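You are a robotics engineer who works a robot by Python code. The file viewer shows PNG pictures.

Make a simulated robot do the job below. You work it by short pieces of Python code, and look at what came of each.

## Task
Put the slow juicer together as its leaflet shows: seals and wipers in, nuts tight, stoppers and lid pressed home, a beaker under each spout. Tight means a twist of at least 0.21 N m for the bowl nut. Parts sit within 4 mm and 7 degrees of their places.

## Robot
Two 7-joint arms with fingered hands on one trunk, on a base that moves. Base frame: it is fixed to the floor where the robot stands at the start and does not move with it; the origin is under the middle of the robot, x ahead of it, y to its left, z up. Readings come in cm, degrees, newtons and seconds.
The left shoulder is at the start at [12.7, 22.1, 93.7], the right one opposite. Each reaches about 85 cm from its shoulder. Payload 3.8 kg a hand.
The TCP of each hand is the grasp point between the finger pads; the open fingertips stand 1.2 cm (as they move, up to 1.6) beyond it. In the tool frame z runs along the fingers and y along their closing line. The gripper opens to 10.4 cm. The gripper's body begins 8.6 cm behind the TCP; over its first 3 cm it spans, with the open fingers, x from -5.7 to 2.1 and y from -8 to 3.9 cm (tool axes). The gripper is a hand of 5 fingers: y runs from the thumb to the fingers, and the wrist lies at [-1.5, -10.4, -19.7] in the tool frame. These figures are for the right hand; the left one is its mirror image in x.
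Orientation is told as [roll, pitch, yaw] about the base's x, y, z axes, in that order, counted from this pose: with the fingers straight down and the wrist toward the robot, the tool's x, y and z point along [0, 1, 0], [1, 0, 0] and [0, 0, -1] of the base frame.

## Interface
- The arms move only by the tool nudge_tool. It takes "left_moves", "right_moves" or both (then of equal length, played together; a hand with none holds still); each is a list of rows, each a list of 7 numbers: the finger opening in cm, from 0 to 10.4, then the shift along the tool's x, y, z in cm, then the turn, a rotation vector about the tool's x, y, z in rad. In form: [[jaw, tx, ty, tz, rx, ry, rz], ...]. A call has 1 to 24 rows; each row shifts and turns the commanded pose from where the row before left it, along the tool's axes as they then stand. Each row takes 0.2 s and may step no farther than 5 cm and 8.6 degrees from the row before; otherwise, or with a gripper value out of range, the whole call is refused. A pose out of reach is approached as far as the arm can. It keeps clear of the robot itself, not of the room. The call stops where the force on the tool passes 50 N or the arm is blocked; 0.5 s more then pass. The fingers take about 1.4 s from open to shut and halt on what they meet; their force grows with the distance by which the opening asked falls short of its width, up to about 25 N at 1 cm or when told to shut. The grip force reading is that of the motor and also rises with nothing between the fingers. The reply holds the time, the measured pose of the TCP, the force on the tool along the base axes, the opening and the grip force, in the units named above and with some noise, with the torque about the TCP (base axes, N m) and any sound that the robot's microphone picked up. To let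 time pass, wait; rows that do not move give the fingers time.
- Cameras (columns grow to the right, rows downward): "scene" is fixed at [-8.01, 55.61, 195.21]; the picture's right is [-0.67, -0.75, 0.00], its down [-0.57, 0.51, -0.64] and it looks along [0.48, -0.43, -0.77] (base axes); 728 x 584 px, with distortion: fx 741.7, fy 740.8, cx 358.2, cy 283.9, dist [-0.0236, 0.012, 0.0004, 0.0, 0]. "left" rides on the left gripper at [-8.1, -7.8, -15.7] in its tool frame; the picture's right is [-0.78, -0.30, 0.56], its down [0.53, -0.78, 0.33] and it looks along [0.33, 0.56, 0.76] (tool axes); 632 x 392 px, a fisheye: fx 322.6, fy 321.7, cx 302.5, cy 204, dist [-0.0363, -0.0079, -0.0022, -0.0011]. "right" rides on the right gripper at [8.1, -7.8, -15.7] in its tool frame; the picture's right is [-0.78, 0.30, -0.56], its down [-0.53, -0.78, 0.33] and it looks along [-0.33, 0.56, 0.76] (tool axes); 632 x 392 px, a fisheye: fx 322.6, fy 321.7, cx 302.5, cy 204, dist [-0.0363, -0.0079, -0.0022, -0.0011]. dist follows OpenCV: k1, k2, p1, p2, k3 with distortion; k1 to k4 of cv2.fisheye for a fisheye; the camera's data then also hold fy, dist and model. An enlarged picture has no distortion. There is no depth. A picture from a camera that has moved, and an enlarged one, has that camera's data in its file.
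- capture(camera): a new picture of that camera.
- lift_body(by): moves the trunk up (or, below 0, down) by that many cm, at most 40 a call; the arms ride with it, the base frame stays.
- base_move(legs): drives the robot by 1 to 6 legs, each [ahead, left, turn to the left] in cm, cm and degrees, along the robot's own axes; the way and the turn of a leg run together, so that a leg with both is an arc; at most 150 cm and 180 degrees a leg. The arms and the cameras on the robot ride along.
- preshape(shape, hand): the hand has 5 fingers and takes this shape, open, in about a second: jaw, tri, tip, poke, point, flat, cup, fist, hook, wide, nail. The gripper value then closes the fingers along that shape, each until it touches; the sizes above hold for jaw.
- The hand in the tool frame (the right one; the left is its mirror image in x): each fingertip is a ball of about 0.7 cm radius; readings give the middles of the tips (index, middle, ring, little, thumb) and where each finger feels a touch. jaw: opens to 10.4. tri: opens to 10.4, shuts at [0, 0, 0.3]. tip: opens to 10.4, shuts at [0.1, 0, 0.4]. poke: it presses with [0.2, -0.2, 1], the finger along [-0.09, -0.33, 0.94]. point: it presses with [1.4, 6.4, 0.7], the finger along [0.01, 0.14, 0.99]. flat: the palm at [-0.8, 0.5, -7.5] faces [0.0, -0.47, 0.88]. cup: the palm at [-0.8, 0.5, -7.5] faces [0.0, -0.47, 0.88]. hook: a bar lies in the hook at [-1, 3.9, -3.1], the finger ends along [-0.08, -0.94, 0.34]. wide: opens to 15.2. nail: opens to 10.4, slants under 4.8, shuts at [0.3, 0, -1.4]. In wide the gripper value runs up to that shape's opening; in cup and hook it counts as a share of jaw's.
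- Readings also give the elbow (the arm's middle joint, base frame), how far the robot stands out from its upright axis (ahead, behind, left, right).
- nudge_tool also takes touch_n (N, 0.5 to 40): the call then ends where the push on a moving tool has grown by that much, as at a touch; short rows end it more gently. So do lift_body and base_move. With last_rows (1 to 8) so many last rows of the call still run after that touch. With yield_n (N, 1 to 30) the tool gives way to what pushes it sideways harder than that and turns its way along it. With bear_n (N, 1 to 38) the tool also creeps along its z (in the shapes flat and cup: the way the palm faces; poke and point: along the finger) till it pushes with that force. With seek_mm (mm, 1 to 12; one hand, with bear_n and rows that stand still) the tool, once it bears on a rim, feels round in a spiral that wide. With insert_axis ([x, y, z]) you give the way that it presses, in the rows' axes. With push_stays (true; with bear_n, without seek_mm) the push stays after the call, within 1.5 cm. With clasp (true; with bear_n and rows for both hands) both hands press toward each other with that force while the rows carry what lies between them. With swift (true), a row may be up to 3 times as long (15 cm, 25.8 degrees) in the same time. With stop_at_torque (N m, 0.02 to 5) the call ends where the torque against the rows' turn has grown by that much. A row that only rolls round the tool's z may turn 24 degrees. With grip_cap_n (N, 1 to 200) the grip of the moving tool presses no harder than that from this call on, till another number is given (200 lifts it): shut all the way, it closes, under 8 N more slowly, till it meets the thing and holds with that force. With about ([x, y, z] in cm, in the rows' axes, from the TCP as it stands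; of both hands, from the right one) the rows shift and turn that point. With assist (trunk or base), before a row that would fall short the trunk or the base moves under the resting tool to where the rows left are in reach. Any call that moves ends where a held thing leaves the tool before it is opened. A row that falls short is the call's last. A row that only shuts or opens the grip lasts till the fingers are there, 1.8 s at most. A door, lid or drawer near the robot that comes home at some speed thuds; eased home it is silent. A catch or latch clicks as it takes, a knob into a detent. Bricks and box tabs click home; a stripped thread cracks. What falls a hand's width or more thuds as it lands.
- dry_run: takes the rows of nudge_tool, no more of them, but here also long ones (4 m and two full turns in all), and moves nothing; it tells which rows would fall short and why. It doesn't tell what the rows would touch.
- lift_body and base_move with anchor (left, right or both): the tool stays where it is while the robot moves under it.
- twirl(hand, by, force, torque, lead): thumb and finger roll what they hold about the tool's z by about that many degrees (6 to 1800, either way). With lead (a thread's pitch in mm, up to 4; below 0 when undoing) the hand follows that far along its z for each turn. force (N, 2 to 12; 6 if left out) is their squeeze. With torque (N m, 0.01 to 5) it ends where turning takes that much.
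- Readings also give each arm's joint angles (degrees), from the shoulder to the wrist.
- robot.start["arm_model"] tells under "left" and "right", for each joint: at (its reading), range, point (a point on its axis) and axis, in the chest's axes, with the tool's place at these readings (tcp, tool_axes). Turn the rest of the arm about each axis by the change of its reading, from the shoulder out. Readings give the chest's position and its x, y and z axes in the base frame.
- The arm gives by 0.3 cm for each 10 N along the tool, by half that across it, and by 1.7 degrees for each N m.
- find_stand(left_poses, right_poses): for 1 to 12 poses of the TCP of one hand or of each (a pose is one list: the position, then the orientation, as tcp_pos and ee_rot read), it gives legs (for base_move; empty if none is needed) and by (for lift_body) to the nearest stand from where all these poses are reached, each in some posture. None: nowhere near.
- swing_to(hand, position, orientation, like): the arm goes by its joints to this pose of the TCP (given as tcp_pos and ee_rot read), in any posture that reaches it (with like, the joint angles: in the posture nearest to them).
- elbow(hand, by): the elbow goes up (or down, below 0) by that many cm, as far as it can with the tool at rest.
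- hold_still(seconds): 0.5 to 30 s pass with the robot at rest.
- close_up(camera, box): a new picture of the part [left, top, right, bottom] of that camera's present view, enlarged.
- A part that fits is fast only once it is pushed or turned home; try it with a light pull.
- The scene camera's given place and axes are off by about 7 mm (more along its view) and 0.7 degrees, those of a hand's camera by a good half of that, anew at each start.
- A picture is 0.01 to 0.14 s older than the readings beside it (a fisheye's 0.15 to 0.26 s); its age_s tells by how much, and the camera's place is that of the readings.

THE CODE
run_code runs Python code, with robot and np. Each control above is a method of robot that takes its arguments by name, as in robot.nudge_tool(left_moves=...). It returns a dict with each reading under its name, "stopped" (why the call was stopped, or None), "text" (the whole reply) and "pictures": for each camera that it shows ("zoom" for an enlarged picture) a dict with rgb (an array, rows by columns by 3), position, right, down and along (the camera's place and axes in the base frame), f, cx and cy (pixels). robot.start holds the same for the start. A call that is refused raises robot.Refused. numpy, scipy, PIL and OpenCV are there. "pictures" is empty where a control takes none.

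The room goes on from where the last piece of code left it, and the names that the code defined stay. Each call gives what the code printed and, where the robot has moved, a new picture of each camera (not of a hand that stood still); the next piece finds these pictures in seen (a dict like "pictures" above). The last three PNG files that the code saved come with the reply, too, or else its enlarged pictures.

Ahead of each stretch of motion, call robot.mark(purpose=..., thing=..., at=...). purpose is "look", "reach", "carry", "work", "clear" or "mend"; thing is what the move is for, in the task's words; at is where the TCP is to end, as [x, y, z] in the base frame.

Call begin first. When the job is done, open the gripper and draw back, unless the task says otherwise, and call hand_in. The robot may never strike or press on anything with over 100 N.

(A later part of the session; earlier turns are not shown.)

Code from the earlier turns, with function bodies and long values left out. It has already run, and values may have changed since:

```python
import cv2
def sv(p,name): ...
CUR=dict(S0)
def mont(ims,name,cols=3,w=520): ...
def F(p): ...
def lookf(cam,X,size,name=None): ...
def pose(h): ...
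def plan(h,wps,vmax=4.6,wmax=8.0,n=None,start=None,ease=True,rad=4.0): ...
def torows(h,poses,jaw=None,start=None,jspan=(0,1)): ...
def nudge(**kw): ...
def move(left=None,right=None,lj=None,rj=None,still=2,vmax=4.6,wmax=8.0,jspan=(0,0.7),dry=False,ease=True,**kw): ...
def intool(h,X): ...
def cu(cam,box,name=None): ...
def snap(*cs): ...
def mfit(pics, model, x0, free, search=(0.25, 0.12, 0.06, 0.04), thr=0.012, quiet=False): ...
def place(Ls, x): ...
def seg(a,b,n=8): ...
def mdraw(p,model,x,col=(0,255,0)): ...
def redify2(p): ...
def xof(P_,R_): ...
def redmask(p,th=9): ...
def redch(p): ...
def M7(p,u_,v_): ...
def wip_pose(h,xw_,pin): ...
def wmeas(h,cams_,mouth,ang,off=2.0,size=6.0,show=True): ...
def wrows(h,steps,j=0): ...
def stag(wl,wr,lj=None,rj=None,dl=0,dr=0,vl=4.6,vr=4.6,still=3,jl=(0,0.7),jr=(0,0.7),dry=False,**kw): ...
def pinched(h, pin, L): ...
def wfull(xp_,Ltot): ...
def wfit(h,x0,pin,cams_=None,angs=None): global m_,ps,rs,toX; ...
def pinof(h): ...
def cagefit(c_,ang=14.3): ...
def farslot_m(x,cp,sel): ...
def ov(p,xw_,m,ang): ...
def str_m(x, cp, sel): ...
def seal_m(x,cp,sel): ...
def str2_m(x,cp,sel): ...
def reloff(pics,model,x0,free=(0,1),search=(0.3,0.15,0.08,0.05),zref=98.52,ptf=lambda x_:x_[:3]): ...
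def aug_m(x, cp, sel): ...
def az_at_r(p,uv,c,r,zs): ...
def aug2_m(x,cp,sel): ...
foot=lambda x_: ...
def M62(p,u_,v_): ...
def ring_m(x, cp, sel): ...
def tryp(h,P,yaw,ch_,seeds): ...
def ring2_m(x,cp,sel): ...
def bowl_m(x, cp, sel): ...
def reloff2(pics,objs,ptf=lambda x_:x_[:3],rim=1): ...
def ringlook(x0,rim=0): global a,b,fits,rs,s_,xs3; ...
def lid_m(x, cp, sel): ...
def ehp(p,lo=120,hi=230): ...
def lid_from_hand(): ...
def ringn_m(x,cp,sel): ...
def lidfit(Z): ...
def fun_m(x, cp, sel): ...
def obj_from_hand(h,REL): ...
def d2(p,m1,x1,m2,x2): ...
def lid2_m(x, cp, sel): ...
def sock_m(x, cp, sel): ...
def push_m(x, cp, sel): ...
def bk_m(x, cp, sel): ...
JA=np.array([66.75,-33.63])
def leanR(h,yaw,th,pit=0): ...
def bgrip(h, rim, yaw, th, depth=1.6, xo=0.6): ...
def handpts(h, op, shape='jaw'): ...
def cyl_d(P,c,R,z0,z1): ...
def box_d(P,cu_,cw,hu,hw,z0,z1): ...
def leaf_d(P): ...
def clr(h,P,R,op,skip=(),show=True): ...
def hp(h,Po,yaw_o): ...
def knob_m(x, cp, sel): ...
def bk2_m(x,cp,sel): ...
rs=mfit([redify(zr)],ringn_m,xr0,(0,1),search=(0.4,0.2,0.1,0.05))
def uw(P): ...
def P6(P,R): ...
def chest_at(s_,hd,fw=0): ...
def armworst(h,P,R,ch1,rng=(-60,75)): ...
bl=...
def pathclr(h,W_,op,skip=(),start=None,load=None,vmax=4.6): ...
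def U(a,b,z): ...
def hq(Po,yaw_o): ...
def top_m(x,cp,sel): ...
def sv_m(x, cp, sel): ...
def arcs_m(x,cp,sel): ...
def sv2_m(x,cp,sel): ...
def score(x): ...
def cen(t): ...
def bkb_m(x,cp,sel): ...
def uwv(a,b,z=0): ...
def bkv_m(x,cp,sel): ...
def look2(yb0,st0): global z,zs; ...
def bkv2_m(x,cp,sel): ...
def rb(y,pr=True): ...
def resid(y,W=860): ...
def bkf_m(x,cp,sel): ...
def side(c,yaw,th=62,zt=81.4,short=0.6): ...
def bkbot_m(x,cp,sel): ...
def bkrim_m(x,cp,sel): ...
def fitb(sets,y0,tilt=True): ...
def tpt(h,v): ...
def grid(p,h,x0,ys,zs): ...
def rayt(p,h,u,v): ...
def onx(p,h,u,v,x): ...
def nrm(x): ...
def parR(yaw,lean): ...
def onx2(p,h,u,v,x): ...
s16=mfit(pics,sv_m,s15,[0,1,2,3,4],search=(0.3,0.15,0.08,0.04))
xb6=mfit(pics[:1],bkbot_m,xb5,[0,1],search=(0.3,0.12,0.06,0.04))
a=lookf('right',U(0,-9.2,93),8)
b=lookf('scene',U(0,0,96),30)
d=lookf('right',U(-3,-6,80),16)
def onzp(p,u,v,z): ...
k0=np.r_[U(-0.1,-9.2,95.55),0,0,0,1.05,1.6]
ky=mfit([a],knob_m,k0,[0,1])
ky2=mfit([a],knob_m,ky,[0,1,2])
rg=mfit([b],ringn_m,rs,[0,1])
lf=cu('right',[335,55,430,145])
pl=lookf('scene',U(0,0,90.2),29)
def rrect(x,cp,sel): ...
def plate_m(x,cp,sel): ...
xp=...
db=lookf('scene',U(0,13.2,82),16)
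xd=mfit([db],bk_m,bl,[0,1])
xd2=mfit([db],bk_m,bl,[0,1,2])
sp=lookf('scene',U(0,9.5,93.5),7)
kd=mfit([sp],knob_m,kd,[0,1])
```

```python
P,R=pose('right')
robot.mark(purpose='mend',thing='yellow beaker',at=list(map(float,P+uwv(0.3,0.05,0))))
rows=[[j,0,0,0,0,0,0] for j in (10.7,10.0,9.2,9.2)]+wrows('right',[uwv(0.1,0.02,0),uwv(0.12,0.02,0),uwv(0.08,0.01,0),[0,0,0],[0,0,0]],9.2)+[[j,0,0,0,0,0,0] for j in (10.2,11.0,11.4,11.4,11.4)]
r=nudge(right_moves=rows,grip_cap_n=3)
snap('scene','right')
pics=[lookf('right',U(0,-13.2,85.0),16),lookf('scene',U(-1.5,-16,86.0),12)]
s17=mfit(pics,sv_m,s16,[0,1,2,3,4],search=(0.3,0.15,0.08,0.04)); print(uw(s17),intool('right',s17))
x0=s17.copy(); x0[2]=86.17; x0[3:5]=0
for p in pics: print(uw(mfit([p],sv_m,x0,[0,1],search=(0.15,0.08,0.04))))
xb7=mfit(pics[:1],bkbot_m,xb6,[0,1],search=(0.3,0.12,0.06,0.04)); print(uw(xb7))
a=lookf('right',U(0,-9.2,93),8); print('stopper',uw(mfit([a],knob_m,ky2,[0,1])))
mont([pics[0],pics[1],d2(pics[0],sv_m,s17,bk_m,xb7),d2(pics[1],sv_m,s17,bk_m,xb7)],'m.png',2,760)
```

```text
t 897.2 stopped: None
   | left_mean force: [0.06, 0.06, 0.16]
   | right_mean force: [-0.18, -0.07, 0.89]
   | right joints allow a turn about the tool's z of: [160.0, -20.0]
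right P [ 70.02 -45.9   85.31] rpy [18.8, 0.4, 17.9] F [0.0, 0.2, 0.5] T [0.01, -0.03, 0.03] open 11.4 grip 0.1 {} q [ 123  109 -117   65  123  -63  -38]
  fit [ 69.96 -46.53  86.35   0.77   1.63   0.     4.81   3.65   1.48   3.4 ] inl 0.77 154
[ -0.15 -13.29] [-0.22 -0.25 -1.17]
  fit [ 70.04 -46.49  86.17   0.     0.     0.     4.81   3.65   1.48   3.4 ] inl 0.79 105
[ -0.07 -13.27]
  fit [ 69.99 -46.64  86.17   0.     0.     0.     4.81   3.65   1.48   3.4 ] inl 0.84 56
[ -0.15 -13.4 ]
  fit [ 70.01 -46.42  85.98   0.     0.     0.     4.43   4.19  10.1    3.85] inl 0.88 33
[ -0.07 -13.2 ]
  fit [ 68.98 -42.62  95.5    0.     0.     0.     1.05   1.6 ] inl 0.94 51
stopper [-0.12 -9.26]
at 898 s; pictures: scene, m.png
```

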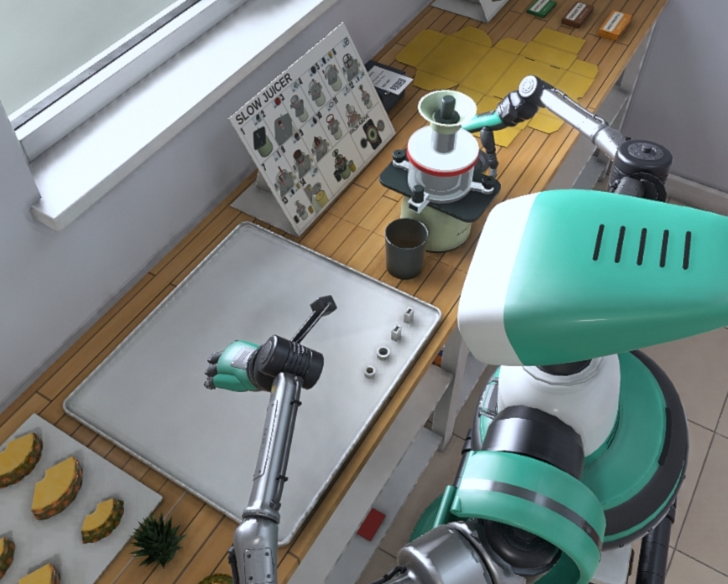

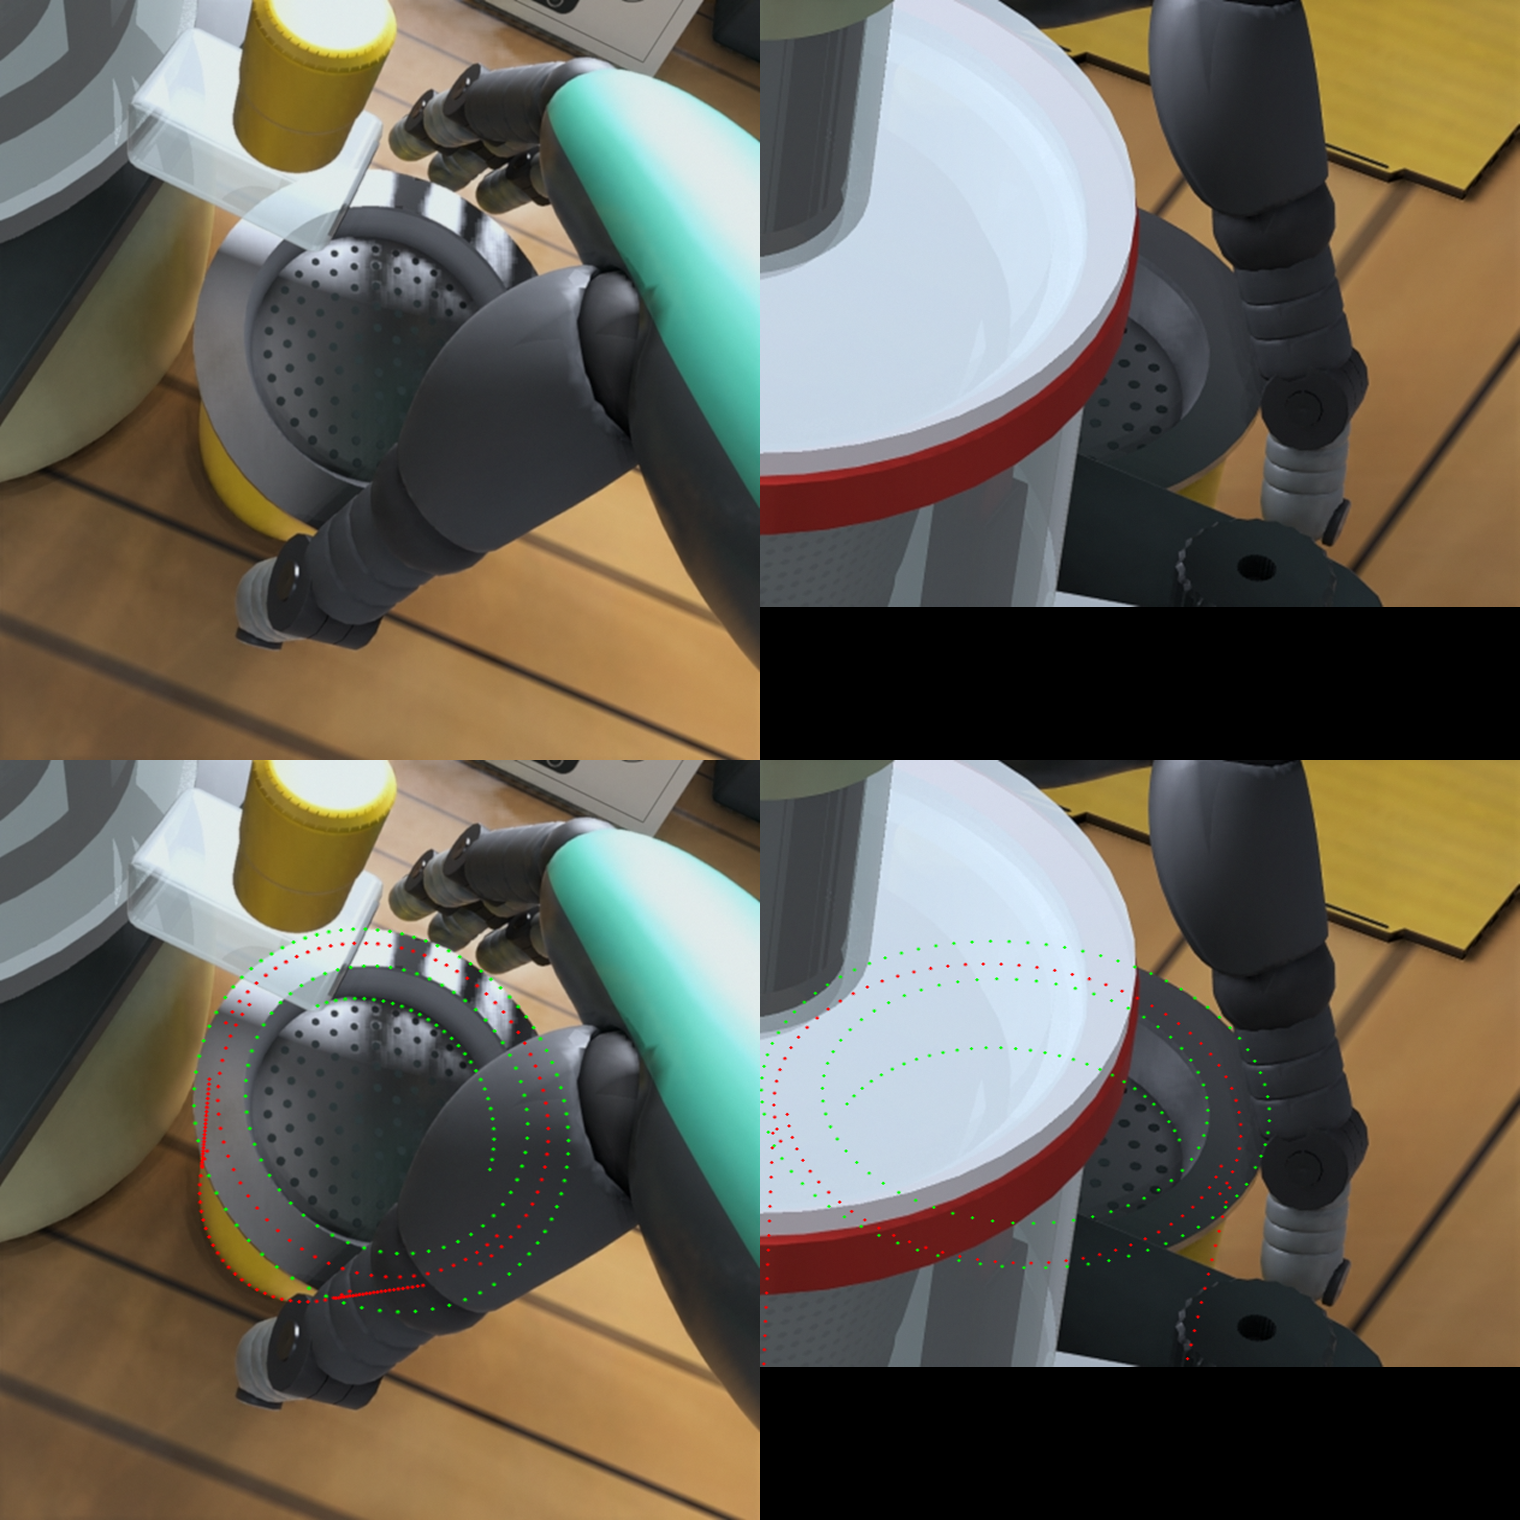

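```python
P,R=pose('right')
Pu=P-R[:,2]*5.0; Rf=leanR('right',8,24,0); Pf=U(-11,-24,99)
W=[(Pu,R,2.0),(Pf,Rf)]
pathclr('right',W,11.4,skip=('sieve','yb'),vmax=2.0)
r=move(right=W,dry=True)
if 'every row is in reach' in r['text']:
    robot.mark(purpose='clear',thing='sieve',at=list(map(float,Pf)))
    rows=torows('right',plan('right',[(P-R[:,2]*3.0,R)],0.9,ease=False))
    rows+=torows('right',plan('right',W,2.4,4.0,start=(P-R[:,2]*3.0,R),ease=True),start=(P-R[:,2]*3.0,R))
    rows+=[[11.4,0,0,0,0,0,0]]*2
    print(len(rows))
    r=nudge(right_moves=rows)
snap('scene','right','left')
pics=[lookf('right',U(0,-13.2,83.0),17),lookf('scene',U(-1.5,-16,86.0),12)]
s18=mfit(pics,sv_m,s17,[0,1,2,3,4],search=(0.3,0.15,0.08,0.04)); print(uw(s18))
xb8=mfit(pics[:1],bkbot_m,xb7,[0,1],search=(0.3,0.12,0.06,0.04)); print(uw(xb8))
mont([pics[0],pics[1],d2(pics[0],sv_m,s18,bk_m,xb8),d2(pics[1],sv_m,s18,bk_m,xb8)],'m.png',2,760)
```

```text
[ 70 -46  86] spouts3.4 d56 arm10.2
[ 70 -47  88] spouts4.4 d56 arm11.4
[ 70 -48  90] spouts4.7 d57 arm12.3
[ 70 -49  91] spouts4.4 d57 arm13.6
[ 69 -50  92] spouts4.5 d57 arm14.6
[ 68 -51  93] spouts5.1 d58 arm15.7
[ 67 -53  94] spouts6.2 d58 arm16.5
[ 66 -54  95] spouts7.6 d58 arm17.3
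[ 65 -55  96] spouts9.0 d59 arm18.1
[ 64 -57  97] spouts10.5 d59 arm18.9
[ 63 -58  98] spouts12.1 d60 arm19.7
[ 62 -59  99] spouts13.3 d61 arm20.1
[ 62 -60  99] spouts13.9 d61 arm20.3
9 rows; every row is in reach
right fingertips at the last pose, as now bent (base frame): [[68.3, -58.2, 99.2], [68.6, -59.7, 98.3], [68.8, -61.4, 98.0], [68.9, -63.6, 99.3], [55.8, -60.6, 99.1]]
16
t 903.7 stopped: None
   | left_mean force: [-0.42, 0.04, 0.13]
   | right_mean force: [-0.2, -0.23, 0.11]
   | right joints allow a turn about the tool's z of: [120.0, 0.0]
right P [ 62.12 -59.48  98.88] rpy [23.8, 0.2, 8.2] F [0.2, 0.5, -0.8] T [0.01, 0.02, -0.01] open 11.4 grip 0.1 {} q [115 107 -80  37 110 -93 -40]
  fit [ 69.91 -46.45  86.29  -1.02   0.86   0.     4.81   3.65   1.48   3.4 ] inl 0.68 213
[ -0.18 -13.2 ]
  fit [ 69.99 -46.32  85.98   0.     0.     0.     4.43   4.19  10.1    3.85] inl 0.88 26
[ -0.07 -13.09]
at 905 s; pictures: scene, right, m.png
```

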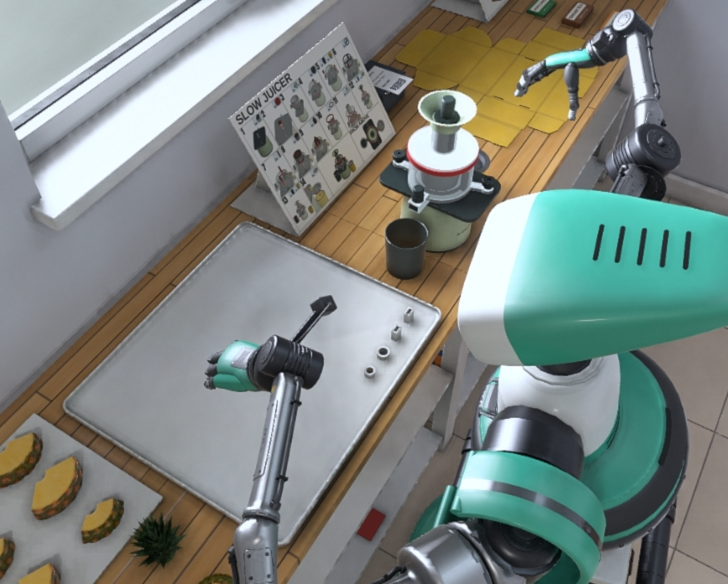

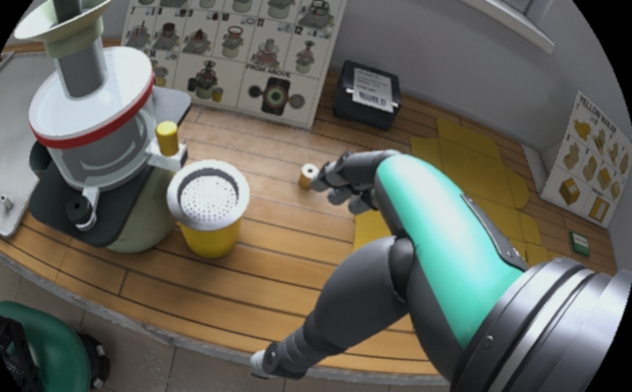

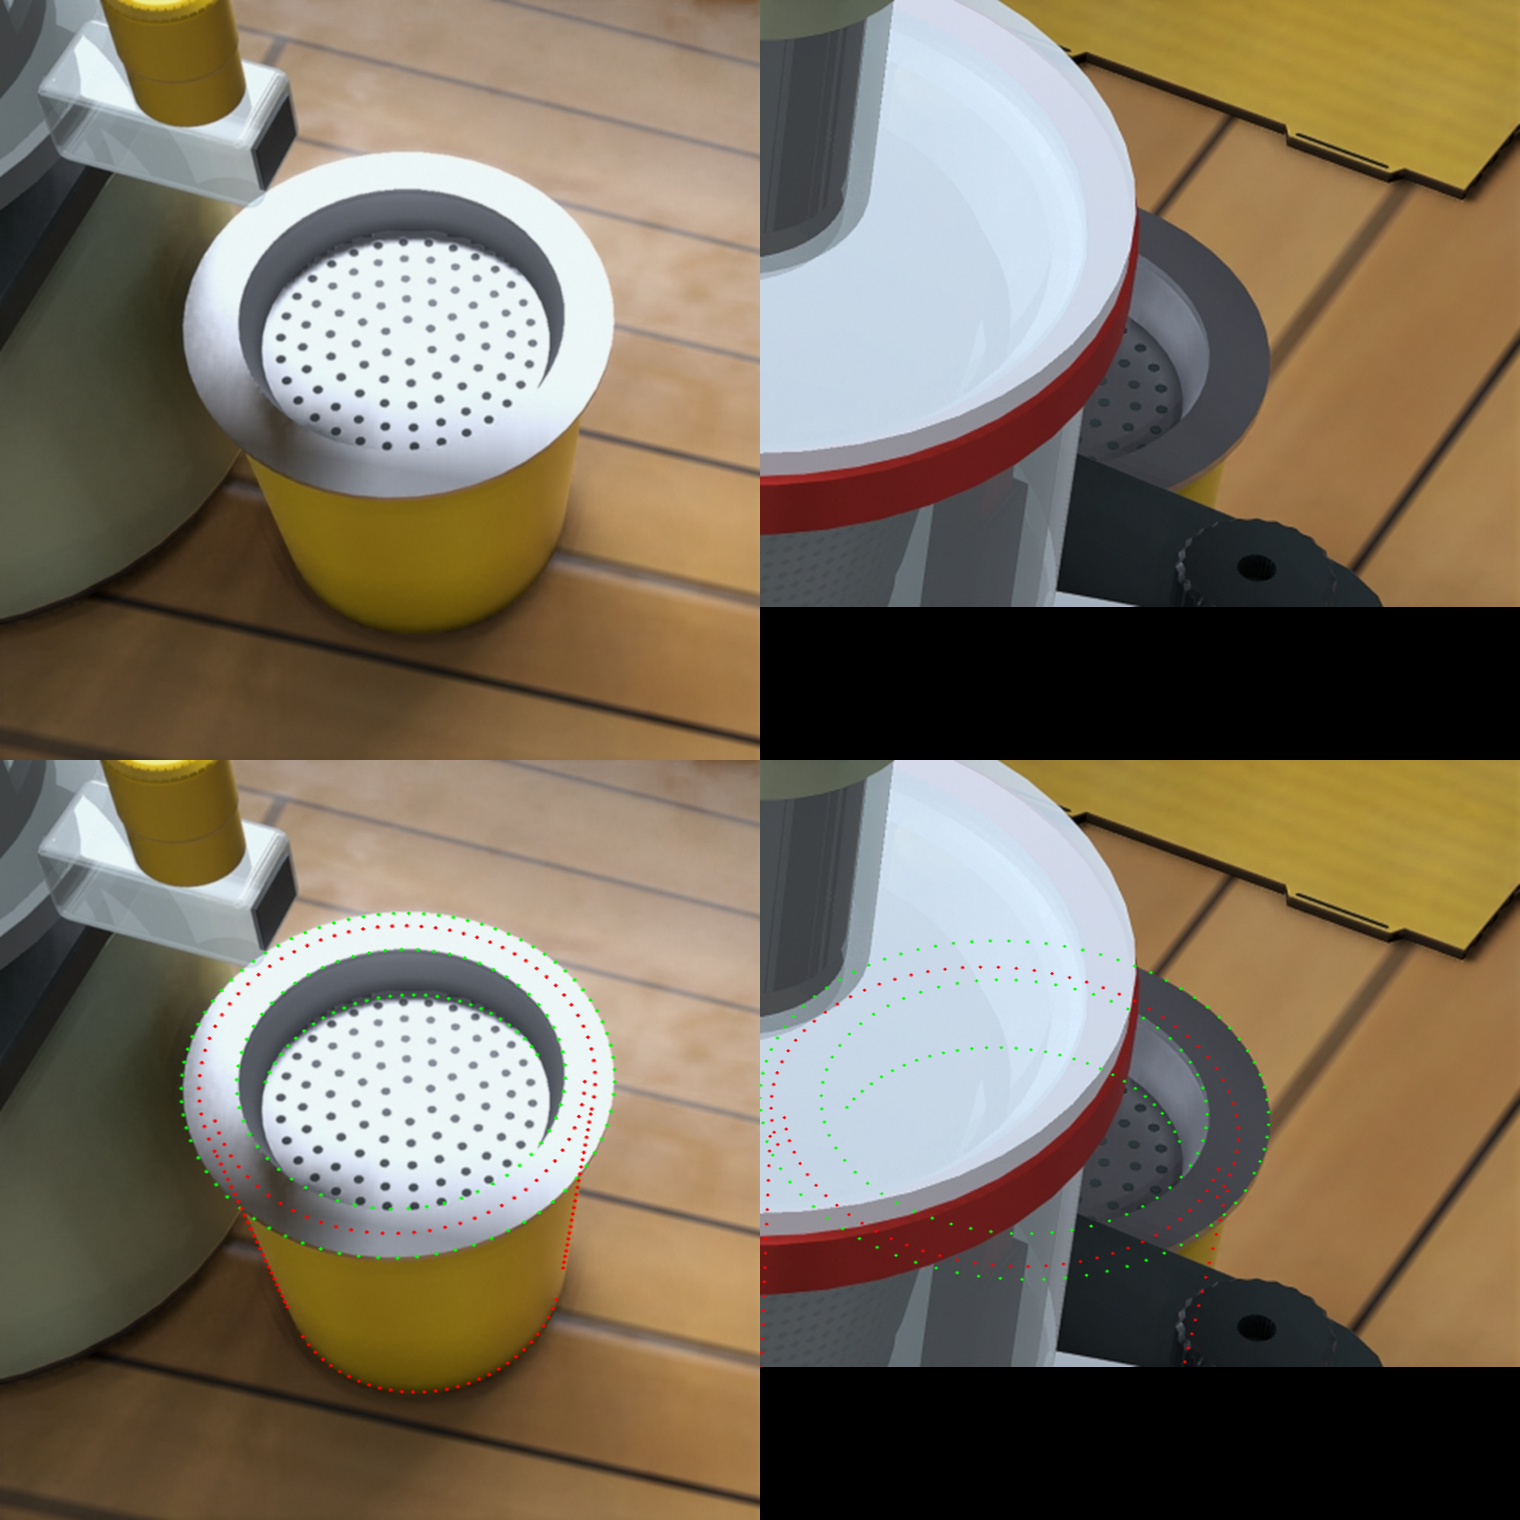

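```python
j1=cu('right',[10,0,270,265]); j2=lookf('scene',U(0,2,92),42); l1=cu('scene',[222,15,402,240]); l2=cu('right',[120,0,350,135]); j3=lookf('left',U(0,3,92),44)
mont([j1,j2,l1,l2],'m.png',2,760)
mont([robot.start['pictures']['scene']['rgb'],CUR['scene']['rgb'],j3],'m2.png',2,728)
```

```text
at 907 s; pictures: m.png, m2.png
```

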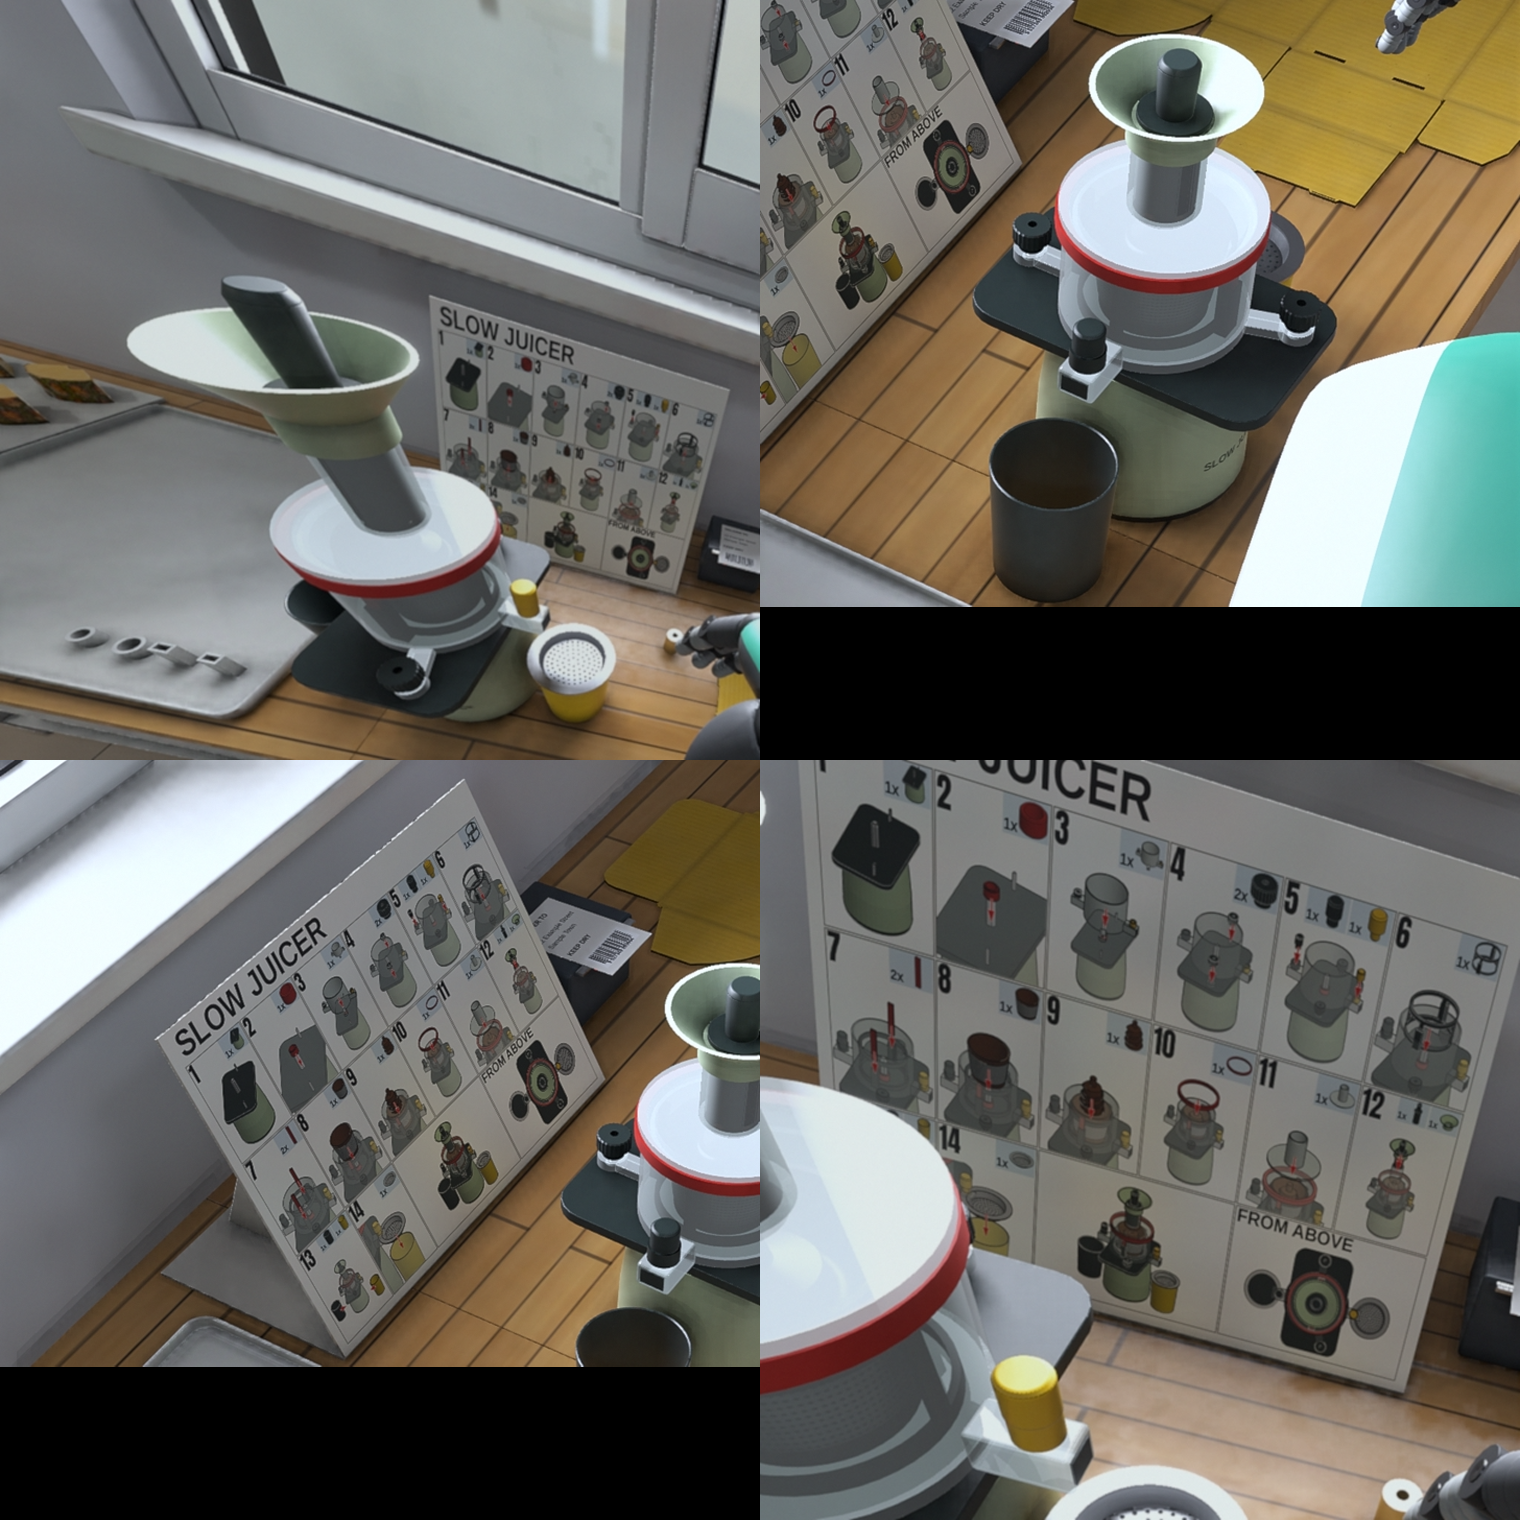

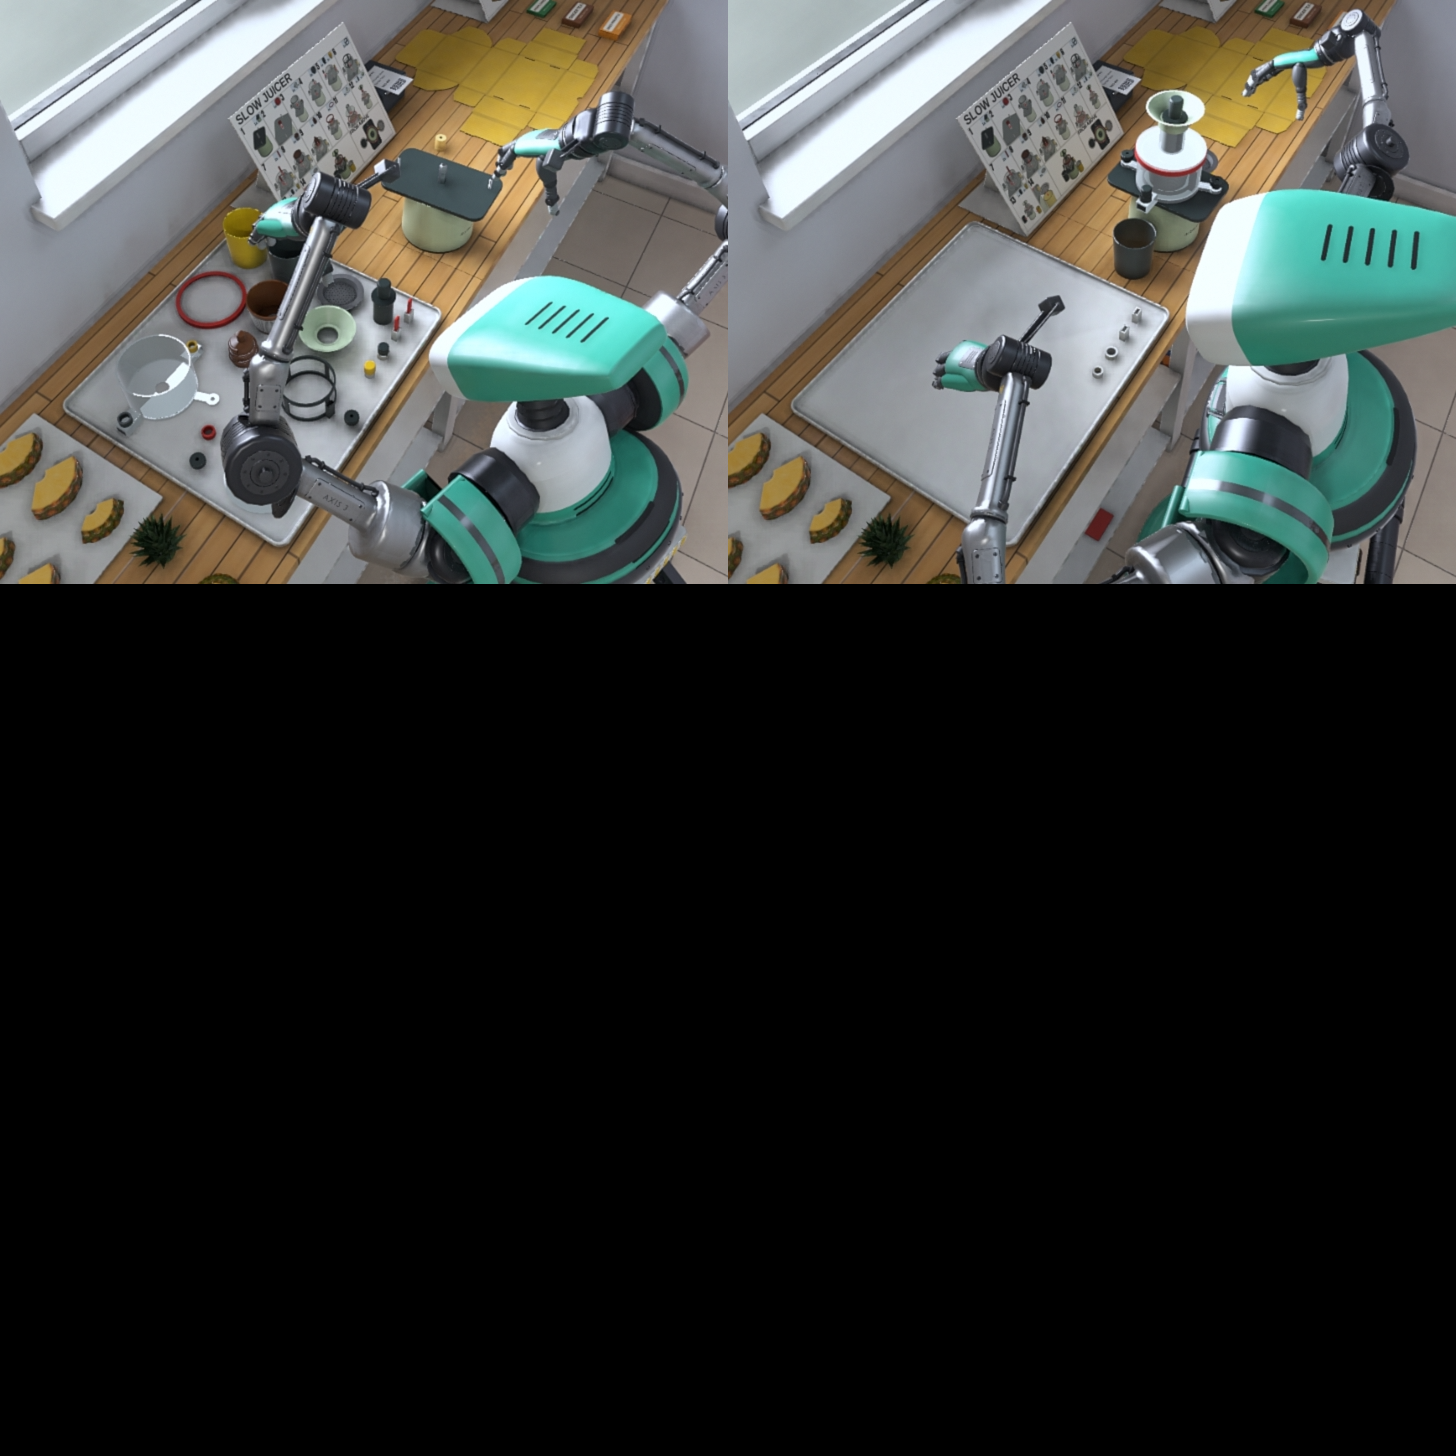

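```python
z1=cu('scene',[325,475,425,565]); z2=cu('scene',[340,285,445,390])
mont([z1,z2,CUR['left']],'m.png',2,700)
```

```text
at 909 s; pictures: m.png
```

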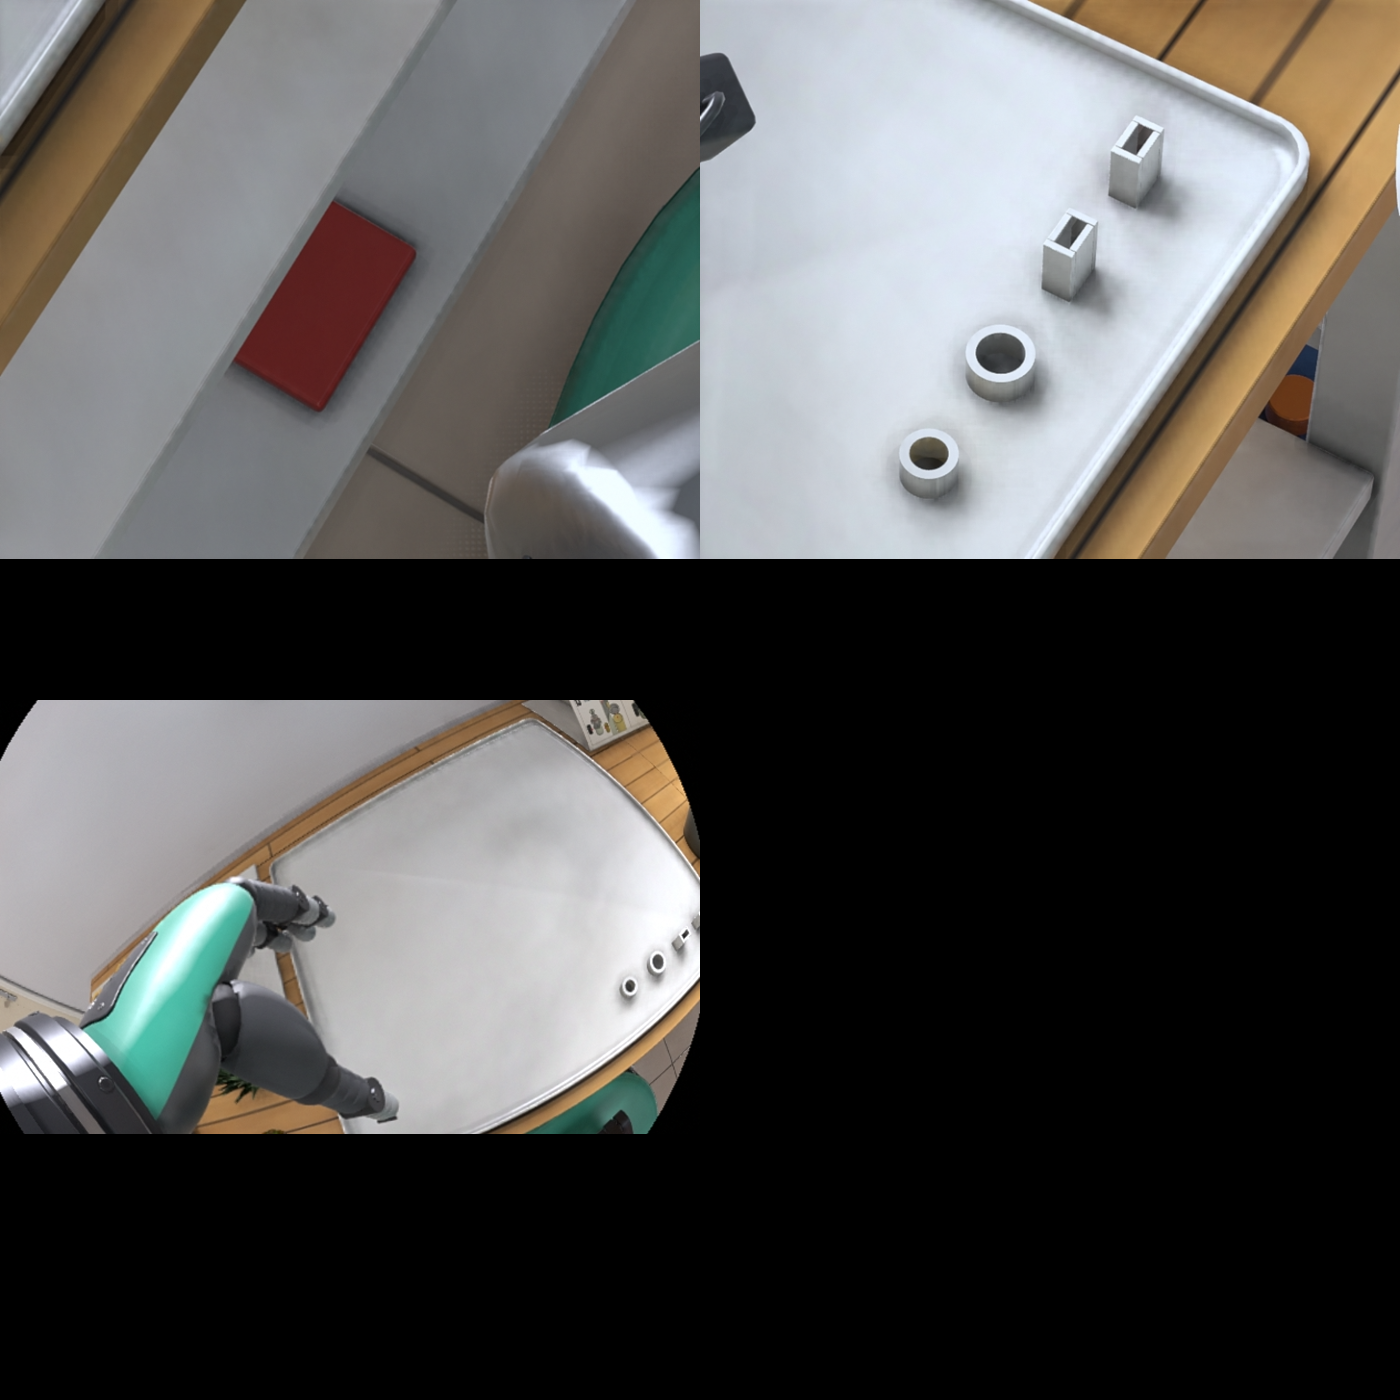

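Request:
hand_in()

```text
Handed in.
```

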